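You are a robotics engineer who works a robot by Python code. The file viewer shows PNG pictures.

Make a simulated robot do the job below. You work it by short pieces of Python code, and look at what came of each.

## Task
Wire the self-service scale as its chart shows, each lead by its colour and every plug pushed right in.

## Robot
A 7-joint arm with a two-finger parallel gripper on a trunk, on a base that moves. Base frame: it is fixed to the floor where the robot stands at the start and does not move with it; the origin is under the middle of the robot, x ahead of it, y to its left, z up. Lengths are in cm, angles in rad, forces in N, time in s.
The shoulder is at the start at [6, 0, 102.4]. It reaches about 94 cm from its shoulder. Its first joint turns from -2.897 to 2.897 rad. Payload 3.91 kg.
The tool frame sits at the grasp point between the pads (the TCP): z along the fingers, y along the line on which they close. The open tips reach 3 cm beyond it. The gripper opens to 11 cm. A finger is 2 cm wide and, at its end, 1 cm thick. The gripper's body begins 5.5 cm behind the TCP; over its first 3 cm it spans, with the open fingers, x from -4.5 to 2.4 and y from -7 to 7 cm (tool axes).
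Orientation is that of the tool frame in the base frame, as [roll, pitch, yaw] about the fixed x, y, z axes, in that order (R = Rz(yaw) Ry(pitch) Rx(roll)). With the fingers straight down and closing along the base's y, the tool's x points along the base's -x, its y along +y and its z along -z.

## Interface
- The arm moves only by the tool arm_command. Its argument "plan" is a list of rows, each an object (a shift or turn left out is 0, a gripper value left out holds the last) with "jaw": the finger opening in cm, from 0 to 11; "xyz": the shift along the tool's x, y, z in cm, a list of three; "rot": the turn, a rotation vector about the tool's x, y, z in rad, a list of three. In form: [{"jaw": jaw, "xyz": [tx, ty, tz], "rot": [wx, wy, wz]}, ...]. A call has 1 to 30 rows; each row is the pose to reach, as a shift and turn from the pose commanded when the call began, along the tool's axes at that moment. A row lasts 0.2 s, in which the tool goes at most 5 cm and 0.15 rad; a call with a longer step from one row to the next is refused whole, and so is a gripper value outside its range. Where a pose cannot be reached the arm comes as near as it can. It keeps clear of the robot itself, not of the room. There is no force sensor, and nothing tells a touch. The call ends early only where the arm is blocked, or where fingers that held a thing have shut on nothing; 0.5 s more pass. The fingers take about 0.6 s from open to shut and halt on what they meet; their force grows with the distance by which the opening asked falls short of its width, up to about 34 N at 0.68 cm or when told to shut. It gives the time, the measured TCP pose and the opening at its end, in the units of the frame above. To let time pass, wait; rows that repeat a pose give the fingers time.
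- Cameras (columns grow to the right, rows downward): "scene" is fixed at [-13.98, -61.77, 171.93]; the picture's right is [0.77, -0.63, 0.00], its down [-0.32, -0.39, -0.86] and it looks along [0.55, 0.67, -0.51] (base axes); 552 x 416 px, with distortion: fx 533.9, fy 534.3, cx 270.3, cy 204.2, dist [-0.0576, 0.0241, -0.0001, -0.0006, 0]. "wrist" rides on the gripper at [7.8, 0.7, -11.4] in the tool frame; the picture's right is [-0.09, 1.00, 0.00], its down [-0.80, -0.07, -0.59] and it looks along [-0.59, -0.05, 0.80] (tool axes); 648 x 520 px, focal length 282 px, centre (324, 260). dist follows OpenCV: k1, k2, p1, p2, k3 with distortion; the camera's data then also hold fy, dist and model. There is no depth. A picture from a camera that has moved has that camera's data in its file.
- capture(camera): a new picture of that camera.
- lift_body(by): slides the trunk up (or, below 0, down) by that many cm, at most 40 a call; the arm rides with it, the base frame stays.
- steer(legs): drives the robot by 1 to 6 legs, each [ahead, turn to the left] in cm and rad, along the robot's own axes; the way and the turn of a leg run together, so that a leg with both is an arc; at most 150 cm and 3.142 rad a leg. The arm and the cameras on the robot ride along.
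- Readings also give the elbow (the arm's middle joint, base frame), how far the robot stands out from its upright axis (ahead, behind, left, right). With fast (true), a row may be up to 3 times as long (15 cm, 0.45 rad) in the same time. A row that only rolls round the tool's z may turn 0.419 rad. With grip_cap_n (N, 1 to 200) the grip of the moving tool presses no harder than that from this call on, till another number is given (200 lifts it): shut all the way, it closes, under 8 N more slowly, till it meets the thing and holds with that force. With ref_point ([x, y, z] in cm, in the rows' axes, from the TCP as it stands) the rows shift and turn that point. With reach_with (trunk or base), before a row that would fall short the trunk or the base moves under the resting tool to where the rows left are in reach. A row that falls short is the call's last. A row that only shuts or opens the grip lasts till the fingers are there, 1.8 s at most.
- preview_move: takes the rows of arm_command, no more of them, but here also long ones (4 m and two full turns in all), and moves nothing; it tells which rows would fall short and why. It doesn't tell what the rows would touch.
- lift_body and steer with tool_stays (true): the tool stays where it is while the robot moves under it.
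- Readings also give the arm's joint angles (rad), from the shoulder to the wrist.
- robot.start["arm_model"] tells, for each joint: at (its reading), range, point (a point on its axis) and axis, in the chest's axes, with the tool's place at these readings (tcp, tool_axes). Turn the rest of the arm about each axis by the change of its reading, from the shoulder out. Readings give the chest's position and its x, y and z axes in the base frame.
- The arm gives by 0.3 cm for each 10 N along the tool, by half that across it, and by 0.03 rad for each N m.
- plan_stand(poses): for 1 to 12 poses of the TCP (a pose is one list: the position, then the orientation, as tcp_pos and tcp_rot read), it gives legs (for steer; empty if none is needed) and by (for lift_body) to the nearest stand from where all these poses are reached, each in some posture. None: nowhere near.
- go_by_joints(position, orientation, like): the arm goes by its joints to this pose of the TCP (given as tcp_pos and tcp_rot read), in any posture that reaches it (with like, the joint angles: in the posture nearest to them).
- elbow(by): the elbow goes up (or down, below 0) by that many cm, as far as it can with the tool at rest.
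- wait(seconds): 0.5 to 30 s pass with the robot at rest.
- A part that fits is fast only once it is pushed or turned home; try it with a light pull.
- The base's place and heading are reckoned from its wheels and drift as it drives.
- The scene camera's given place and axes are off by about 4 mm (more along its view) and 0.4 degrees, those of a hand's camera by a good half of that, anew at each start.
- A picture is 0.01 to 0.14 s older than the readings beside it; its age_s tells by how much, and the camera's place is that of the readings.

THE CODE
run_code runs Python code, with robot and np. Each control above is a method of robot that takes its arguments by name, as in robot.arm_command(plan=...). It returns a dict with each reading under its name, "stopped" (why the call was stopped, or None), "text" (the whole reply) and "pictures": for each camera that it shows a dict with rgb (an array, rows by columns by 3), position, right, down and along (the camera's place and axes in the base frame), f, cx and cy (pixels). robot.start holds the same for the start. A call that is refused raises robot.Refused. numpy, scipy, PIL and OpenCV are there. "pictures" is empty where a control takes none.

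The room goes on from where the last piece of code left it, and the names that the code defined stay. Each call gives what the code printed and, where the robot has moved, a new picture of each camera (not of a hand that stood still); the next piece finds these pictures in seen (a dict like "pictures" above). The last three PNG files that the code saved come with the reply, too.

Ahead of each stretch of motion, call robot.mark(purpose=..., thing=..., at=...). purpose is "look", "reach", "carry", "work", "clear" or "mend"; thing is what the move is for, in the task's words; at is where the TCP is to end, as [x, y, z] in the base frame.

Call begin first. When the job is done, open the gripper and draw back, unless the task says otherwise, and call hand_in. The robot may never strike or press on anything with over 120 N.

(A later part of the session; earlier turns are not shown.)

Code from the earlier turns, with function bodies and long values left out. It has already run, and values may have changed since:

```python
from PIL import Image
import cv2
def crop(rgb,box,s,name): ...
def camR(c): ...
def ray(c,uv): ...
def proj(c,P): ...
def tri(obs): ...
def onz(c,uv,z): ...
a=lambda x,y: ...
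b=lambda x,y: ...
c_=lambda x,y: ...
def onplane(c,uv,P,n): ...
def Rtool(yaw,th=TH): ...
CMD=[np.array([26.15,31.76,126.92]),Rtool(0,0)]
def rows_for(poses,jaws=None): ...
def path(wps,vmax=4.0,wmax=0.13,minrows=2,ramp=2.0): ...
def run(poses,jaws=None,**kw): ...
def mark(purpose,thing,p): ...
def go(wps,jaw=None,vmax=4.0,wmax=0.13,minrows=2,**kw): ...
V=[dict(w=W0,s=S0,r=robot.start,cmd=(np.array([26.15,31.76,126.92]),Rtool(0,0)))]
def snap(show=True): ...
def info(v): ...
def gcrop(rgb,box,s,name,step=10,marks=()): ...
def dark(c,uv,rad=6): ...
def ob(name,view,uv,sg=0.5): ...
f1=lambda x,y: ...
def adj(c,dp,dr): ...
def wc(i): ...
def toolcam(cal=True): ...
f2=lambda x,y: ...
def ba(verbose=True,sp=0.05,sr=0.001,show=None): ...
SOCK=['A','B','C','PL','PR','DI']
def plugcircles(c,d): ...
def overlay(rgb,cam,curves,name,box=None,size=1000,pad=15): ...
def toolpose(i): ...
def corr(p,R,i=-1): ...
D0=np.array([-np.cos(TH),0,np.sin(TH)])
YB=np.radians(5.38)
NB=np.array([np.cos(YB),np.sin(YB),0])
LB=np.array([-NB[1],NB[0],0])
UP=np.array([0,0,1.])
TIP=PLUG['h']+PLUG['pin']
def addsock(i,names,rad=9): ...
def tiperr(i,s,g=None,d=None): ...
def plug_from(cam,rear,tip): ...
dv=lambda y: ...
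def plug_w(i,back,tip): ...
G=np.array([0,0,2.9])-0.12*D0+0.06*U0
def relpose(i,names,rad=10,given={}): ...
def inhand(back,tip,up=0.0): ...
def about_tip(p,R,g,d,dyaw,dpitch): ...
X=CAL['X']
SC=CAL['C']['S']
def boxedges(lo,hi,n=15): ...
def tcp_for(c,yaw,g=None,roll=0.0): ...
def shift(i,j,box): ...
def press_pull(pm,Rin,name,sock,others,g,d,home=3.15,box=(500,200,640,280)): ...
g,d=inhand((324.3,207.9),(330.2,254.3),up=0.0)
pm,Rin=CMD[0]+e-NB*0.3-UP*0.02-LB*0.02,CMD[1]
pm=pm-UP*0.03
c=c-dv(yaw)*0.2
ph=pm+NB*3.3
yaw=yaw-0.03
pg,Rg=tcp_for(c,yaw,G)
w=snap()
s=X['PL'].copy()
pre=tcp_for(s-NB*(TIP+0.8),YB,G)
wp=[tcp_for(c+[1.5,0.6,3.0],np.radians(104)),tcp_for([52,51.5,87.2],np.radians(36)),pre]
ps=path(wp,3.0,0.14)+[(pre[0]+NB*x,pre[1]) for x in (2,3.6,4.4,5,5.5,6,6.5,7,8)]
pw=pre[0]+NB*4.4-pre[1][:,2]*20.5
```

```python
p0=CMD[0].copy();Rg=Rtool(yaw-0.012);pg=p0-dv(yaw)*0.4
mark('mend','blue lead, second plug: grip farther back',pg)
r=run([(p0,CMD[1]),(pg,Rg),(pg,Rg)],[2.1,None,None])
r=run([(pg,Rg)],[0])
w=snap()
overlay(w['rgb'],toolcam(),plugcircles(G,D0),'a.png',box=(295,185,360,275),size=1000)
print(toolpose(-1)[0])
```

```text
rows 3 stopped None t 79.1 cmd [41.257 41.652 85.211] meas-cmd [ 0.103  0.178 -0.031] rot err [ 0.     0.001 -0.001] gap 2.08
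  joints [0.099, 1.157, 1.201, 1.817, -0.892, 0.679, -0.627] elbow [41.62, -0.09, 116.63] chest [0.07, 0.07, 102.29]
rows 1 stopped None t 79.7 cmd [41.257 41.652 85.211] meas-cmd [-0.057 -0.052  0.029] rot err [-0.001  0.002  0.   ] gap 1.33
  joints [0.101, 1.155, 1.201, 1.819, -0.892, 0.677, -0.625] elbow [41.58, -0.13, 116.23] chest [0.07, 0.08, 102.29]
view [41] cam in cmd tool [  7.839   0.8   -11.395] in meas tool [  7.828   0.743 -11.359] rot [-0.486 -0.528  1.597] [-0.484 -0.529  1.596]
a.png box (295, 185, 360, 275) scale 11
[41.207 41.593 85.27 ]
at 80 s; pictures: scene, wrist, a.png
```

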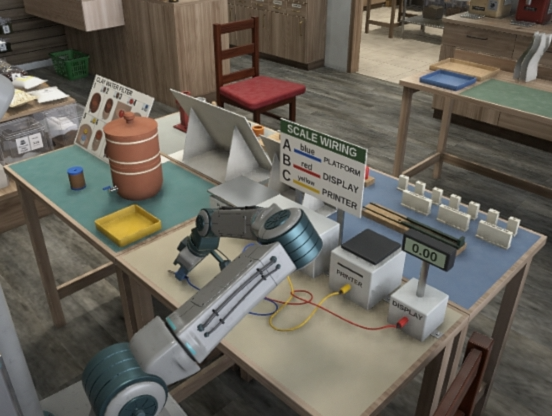

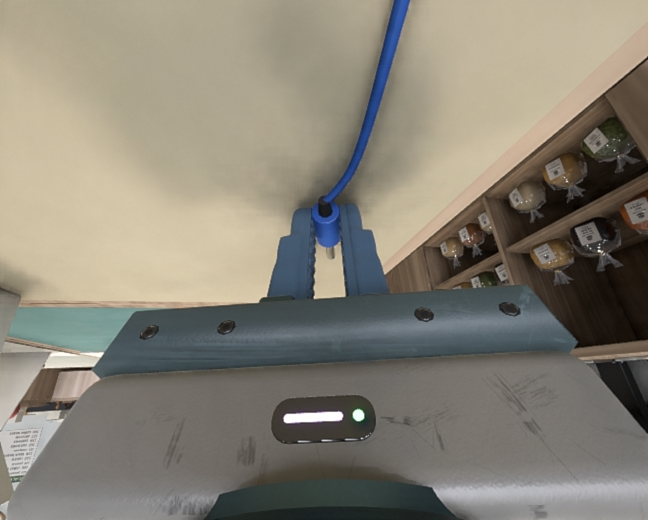

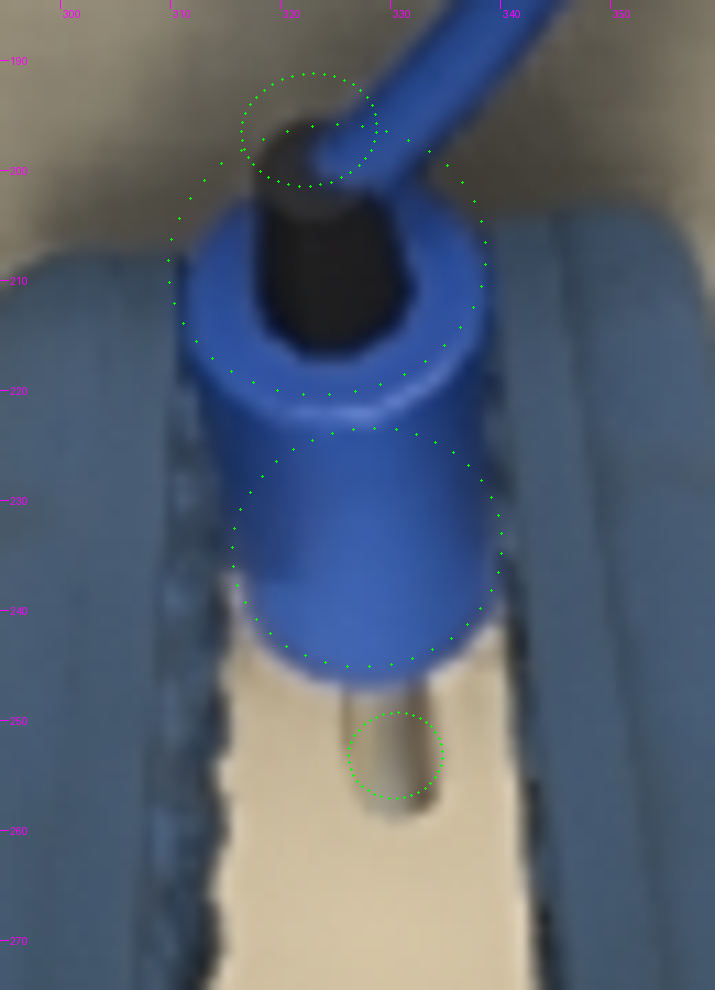

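```python
g,d=inhand((324.8,211.4),(330.3,255.2),up=0.0)
pre=about_tip(*tcp_for(s-NB*(TIP+0.9)-UP*0.05,YB,g),g,d,0.006,-0.005)
mark('carry','blue lead, second plug to PLATFORM socket',pre[0])
r=go([tcp_for(c+[1.5,0.6,3.0],np.radians(104),g),tcp_for([52,51.5,87.2],np.radians(36),g),pre],vmax=3.0,wmax=0.14)
w=snap()
overlay(w['rgb'],toolcam(),plugcircles(g,d),'a.png',box=(300,185,360,275))
overlay(w['rgb'],toolcam(),plugcircles(g,d)[1:3],'b.png',box=(310,235,350,275),size=800)
overlay(w['rgb'],wc(-1),plugcircles(X['A']-NB*1.42,NB)[:2],'c.png',size=800)
e=tiperr(-1,X['PL'],g,d)
```

```text
in hand g [-0.214 -0.005  2.953] dir side -0.00675770361774337 up 0.0008996702355038244
rows 15 stopped None t 83.1 cmd [57.818 54.878 88.6  ] meas-cmd [ 0.042  0.002 -0.09 ] rot err [-0.001  0.006  0.   ] gap 1.34
  joints [-0.81, 1.063, 0.23, 0.955, -0.747, 0.885, 1.199] elbow [29.39, 25.76, 117.55] chest [0.03, -0.02, 102.23]
view [42] cam in cmd tool [  7.695   0.618 -11.45 ] in meas tool [  7.751   0.622 -11.505] rot [-0.477 -0.522  1.597] [-0.482 -0.526  1.597]
a.png box (300, 185, 360, 275) scale 11
b.png box (310, 235, 350, 275) scale 20
c.png box (45, 237, 129, 300) scale 9
socket minus tip: ahead 0.904 left 0.148 up 0.012; plug dir left -0.0002 up -0.0091
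at 83 s; pictures: scene, wrist, a.png, b.png, c.png
```

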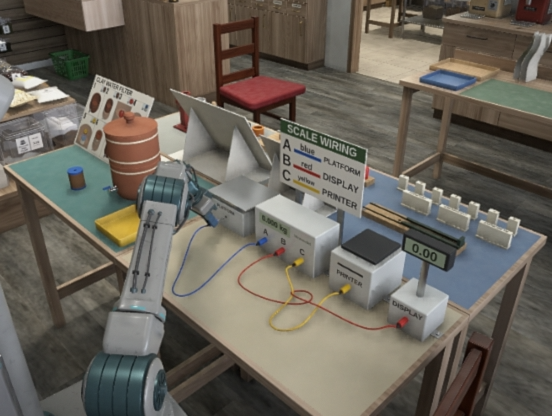

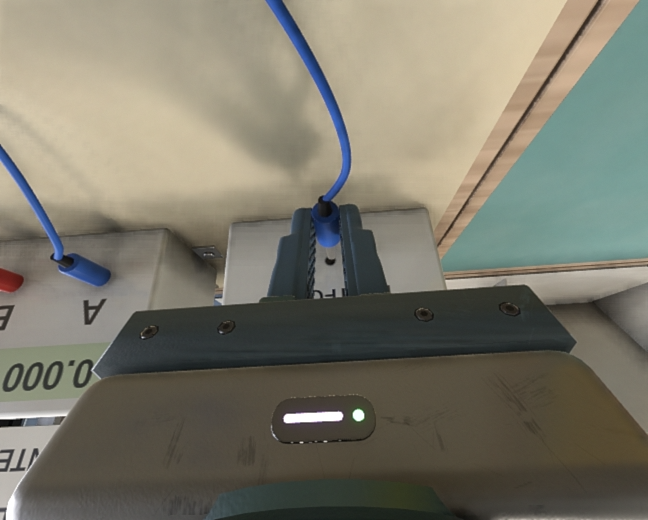

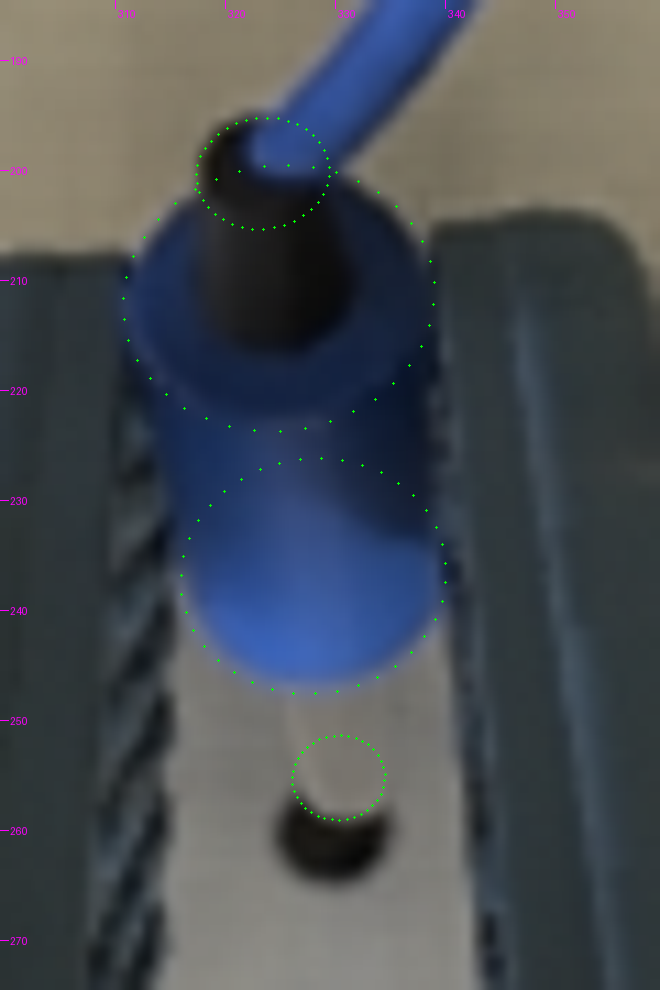

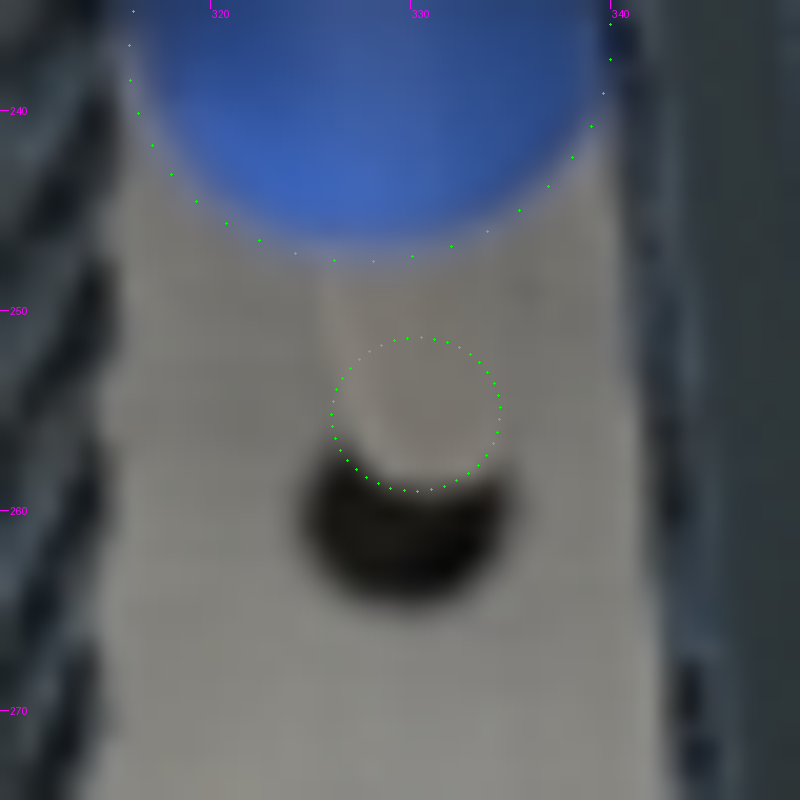

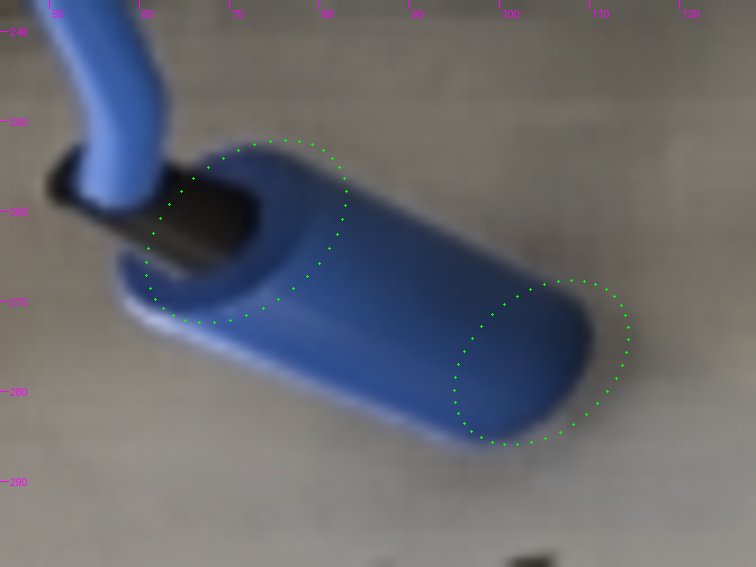

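```python
g,d=inhand((324.7,211.3),(330.7,255.4),up=0.0)
relpose(-1,[],given={'PL':(329.8,260.3),'A':(101.2,276.8)})
e=tiperr(-1,X['PL'],g,d)
assert abs(e@LB)<0.16 and abs(e[2])<0.1
pm,Rin=CMD[0]+e-NB*0.3-UP*0.02,CMD[1]
mark('work','blue lead, second plug into PLATFORM socket',pm+NB*3.2)
r=run([(pm+NB*x,Rin) for x in (-0.25,0.1,0.45,0.9,1.3)])
w=snap();e=tiperr(-1,X['PL'],g,d)
overlay(w['rgb'],toolcam(),plugcircles(g,d),'a.png',box=(295,185,360,275),size=700)
```

```text
in hand g [-0.208 -0.001  2.943] dir side -0.0010197579455449354 up 0.004901537611265951
pose fix [ 0.034  0.23  -0.007] [0.321 0.034 0.076] cost 0.5
socket minus tip: ahead 0.858 left -0.110 up -0.004; plug dir left 0.0056 up -0.0052
rows 5 stopped None t 84.4 cmd [59.679 54.942 88.576] meas-cmd [-0.039  0.108 -0.016] rot err [-0.003  0.005 -0.001] gap 1.34
  joints [-0.794, 1.108, 0.241, 0.86, -0.735, 0.916, 1.143] elbow [29.98, 26.13, 115.82] chest [0.01, -0.03, 102.24]
view [43] cam in cmd tool [  7.724   0.594 -11.425] in meas tool [  7.755   0.462 -11.383] rot [-0.477 -0.521  1.596] [-0.484 -0.523  1.597]
socket minus tip: ahead -0.928 left 0.230 up 0.060; plug dir left 0.0070 up -0.0057
a.png box (295, 185, 360, 275) scale 7
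at 84 s; pictures: scene, wrist, a.png
```

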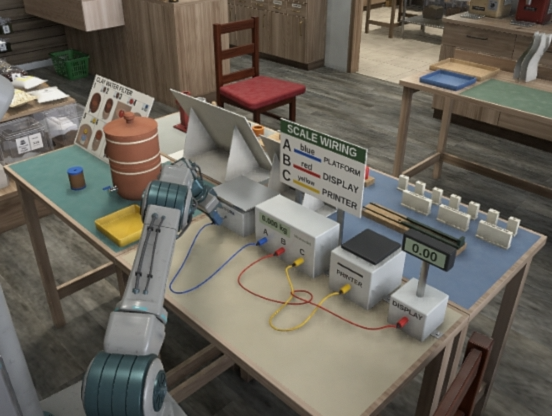

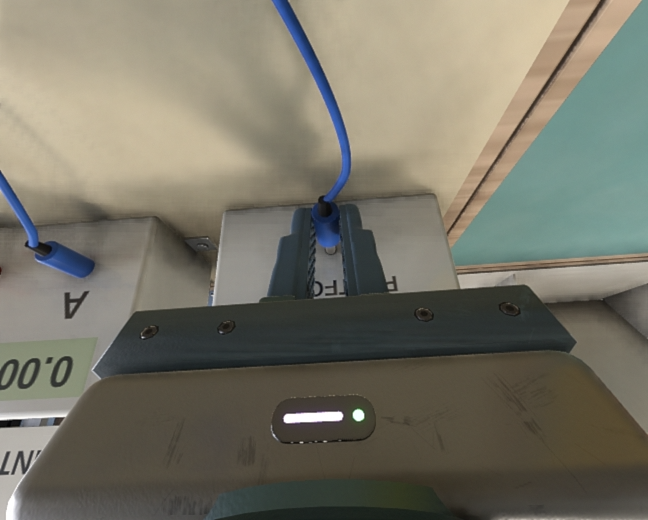

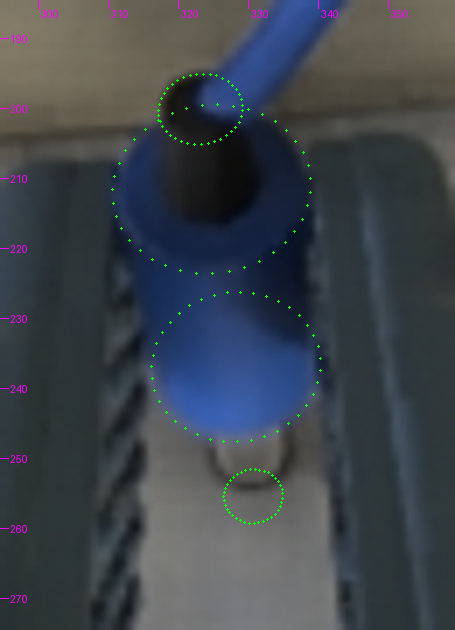

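```python
press_pull(pm,Rin,'blue lead in PLATFORM socket','PL',[],g,d,home=3.2,box=(10,190,230,305))
```

```text
rows 5 stopped None t 85.6 cmd [62.317 55.191 88.576] meas-cmd [-0.677  0.009 -0.016] rot err [-0.007  0.01  -0.005] gap 1.33
  joints [-0.785, 1.192, 0.257, 0.689, -0.71, 0.99, 1.059] elbow [31.21, 26.53, 113.05] chest [-0.21, 0.01, 102.41]
socket minus tip: ahead -2.911 left 0.089 up -0.161; plug dir left 0.0007 up -0.0092
a.png box (295, 180, 360, 280) scale 7
rows 2 stopped None t 86.2 cmd [61.322 55.097 88.576] meas-cmd [ 0.378  0.073 -0.006] rot err [ 0.001 -0.005  0.001] gap 1.33
  joints [-0.787, 1.162, 0.244, 0.752, -0.723, 0.946, 1.089] elbow [30.87, 26.22, 113.8] chest [0.03, -0.04, 102.23]
socket minus tip: ahead -2.820 left 0.148 up -0.029; plug dir left 0.0070 up 0.0047
b.png box (295, 180, 360, 280) scale 7
picture shift press->pull [-0.23  0.72]
at 86 s; pictures: scene, wrist, a.png, b.png
```

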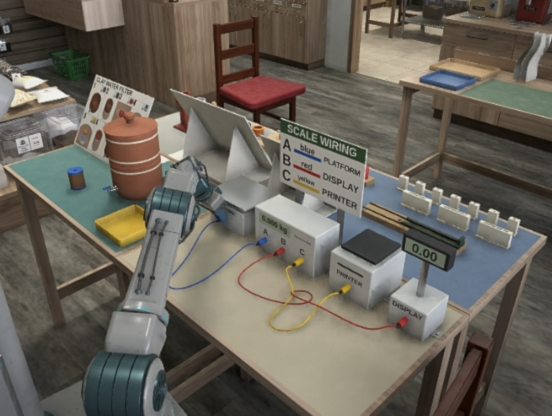

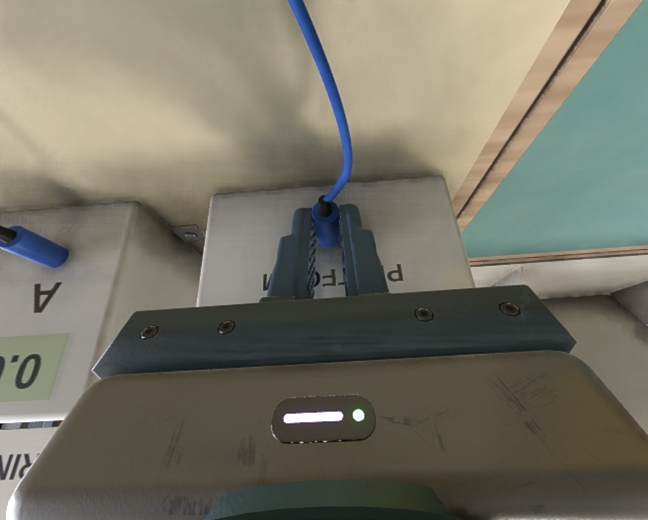

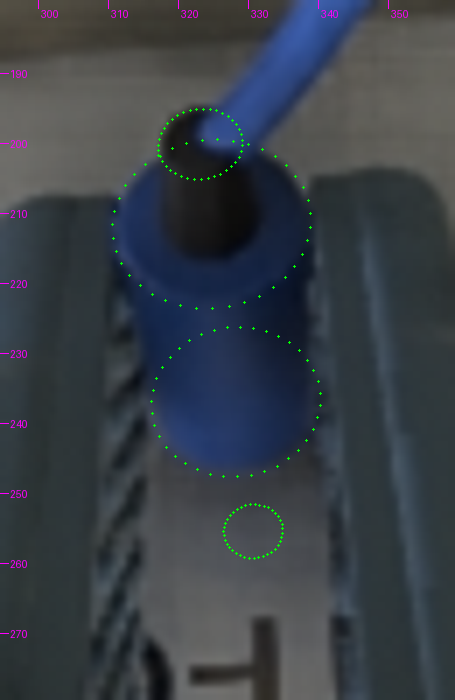

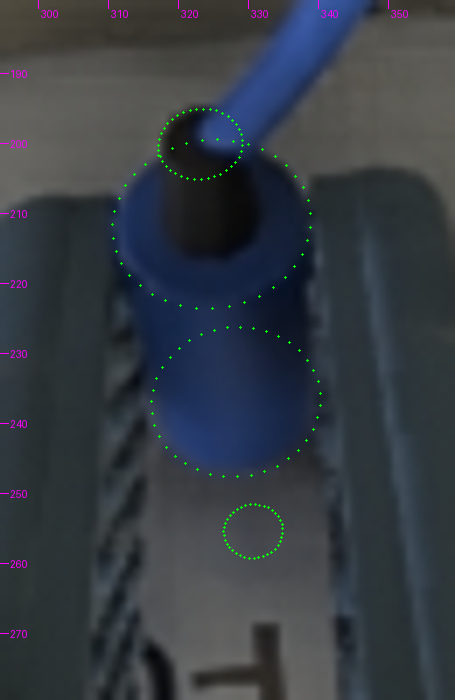

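```python
ph=pm+NB*3.25
pe=np.array([46,42,104.])
mark('clear','blue lead, plug in PLATFORM socket',pe)
r=run([(ph,Rin)],[3.2])
ps=path([(ph-Rin[:,2]*3.0-NB*0.8,Rin),(pe,Rtool(YB,np.radians(22)))],4.0,0.14)
r=run(ps,[None,None]+[11]*(len(ps)-2))
w=snap()
sc=V[-1]['s']['rgb']
overlay(sc,SC,sum([plugcircles(X[k]-NB*1.42,NB)[:2] for k in SOCK],[]),'a.png',box=(190,190,450,350),size=1400)
Image.fromarray(w['rgb'][:320][::-1,::-1]).resize((1296,640),Image.BICUBIC).save('b.png')
A_=cv2.GaussianBlur(V[11]['s']['rgb'],(3,3),0).astype(float);B2=cv2.GaussianBlur(sc,(3,3),0).astype(float)
Image.fromarray(np.clip(np.abs(A_-B2)*4,0,255).astype(np.uint8)).resize((1104,832)).save('c.png')
```

```text
rows 1 stopped None t 87.1 cmd [61.62  55.125 88.576] meas-cmd [-0.05  -0.035  0.004] rot err [ 0.001 -0.002  0.002] gap 3.15
  joints [-0.785, 1.166, 0.246, 0.744, -0.721, 0.949, 1.082] elbow [31.27, 26.09, 114.04] chest [-0.02, -0.07, 102.23]
rows 9 stopped None t 89.4 cmd [ 46.  42. 104.] meas-cmd [0.1  0.12 0.08] rot err [ 0.001 -0.002  0.002] gap 10.98
  joints [-0.642, 0.456, 0.356, 1.593, -0.56, 0.925, 1.152] elbow [21.09, 13.1, 134.78] chest [-0.01, -0.0, 102.38]
view [46] cam in cmd tool [  7.607   0.838 -11.475] in meas tool [  7.715   0.754 -11.457] rot [-0.483 -0.525  1.597] [-0.48  -0.525  1.598]
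a.png box (190, 190, 450, 350) scale 5
at 89 s; pictures: scene, wrist, a.png, b.png, c.png
```

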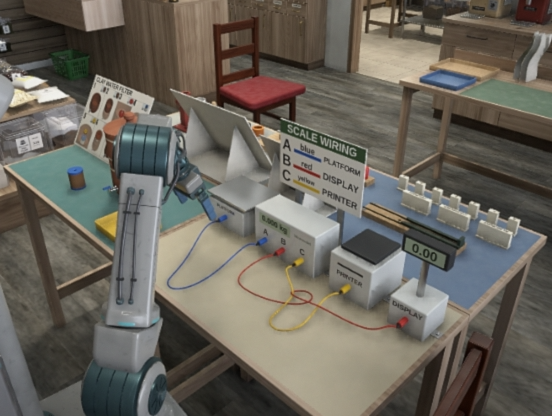

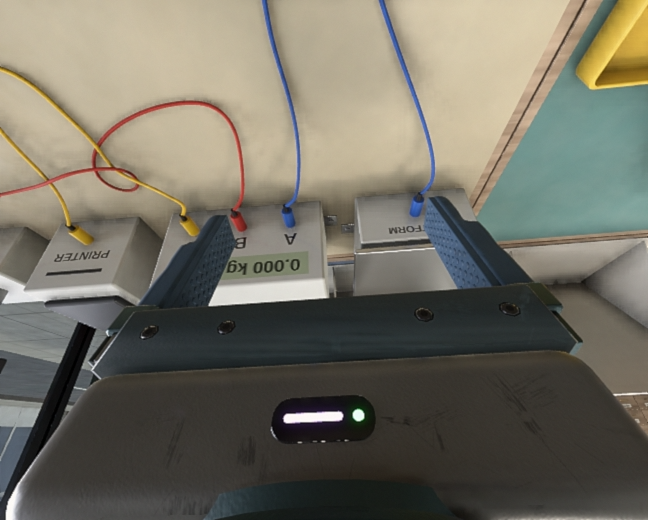

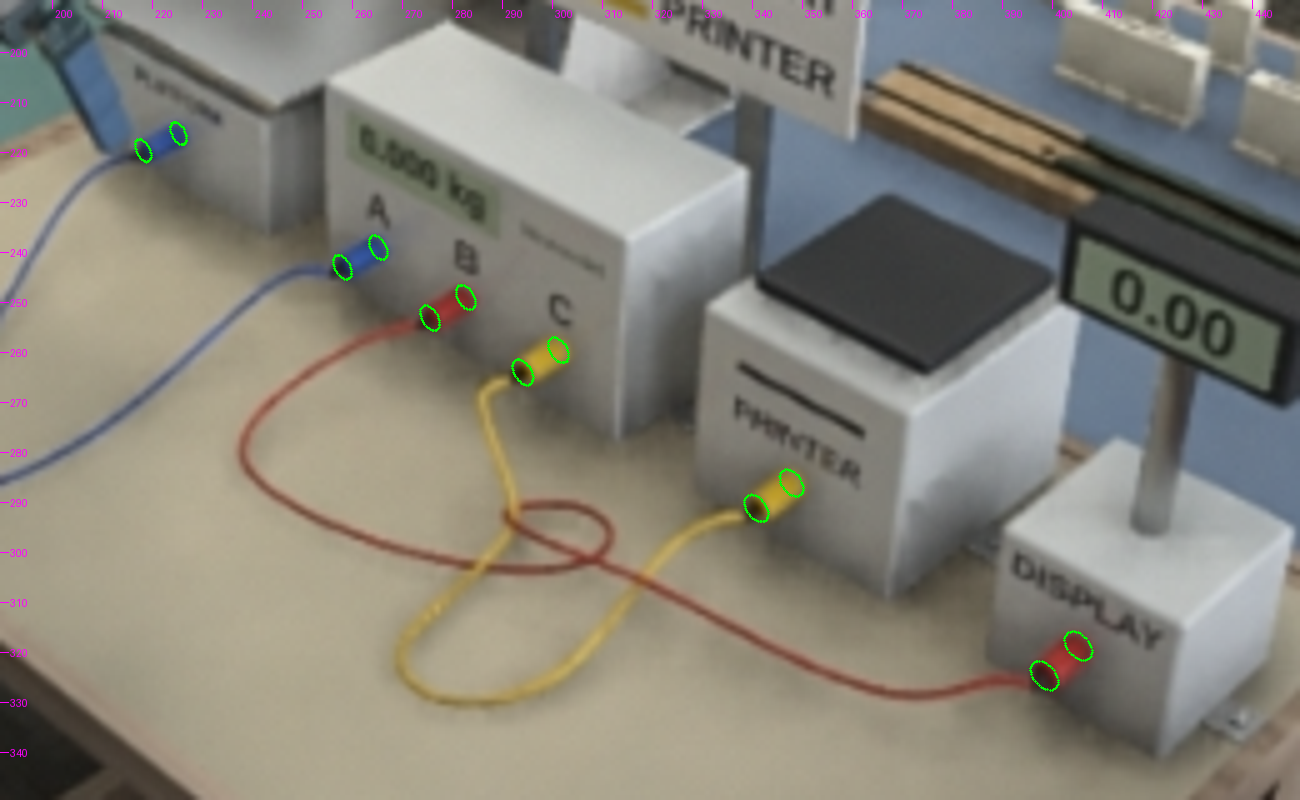

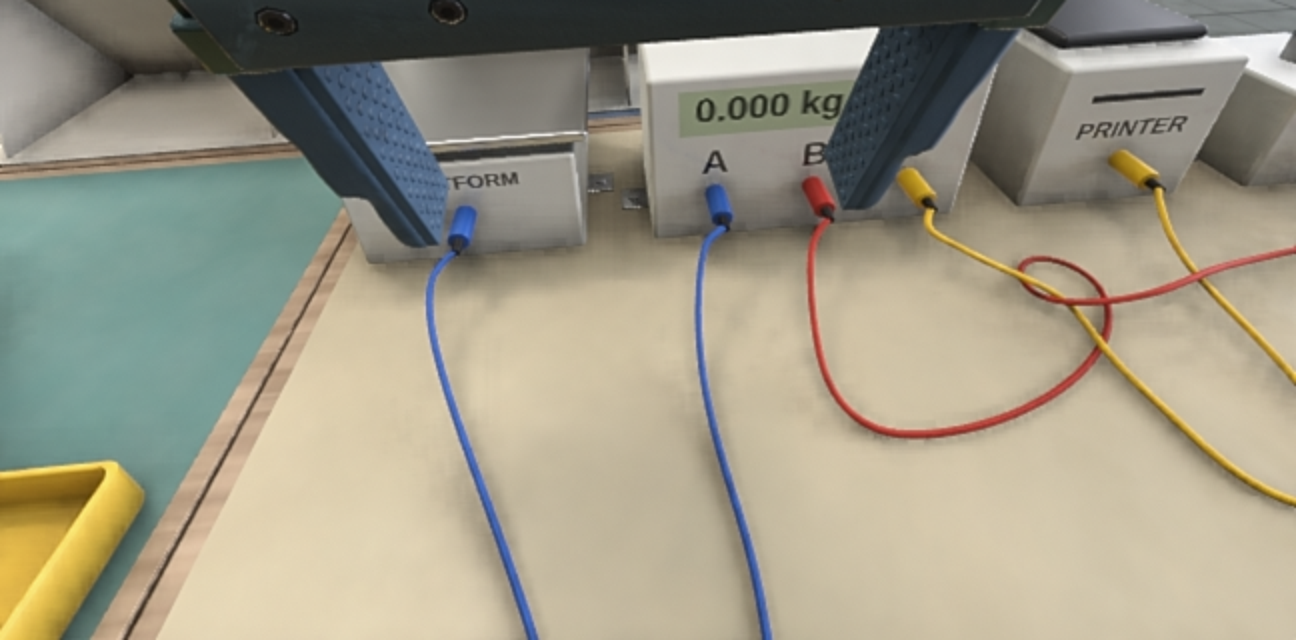

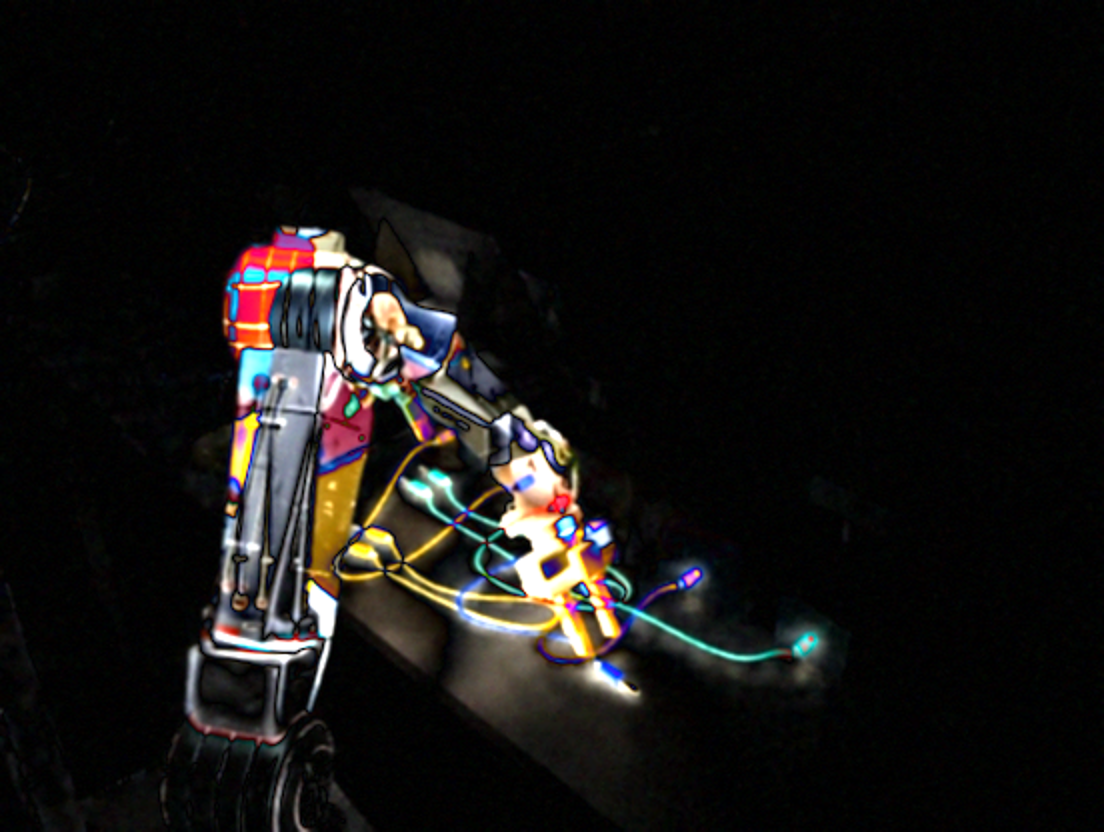

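Request:
hand_in()

```text
Handed in.
```

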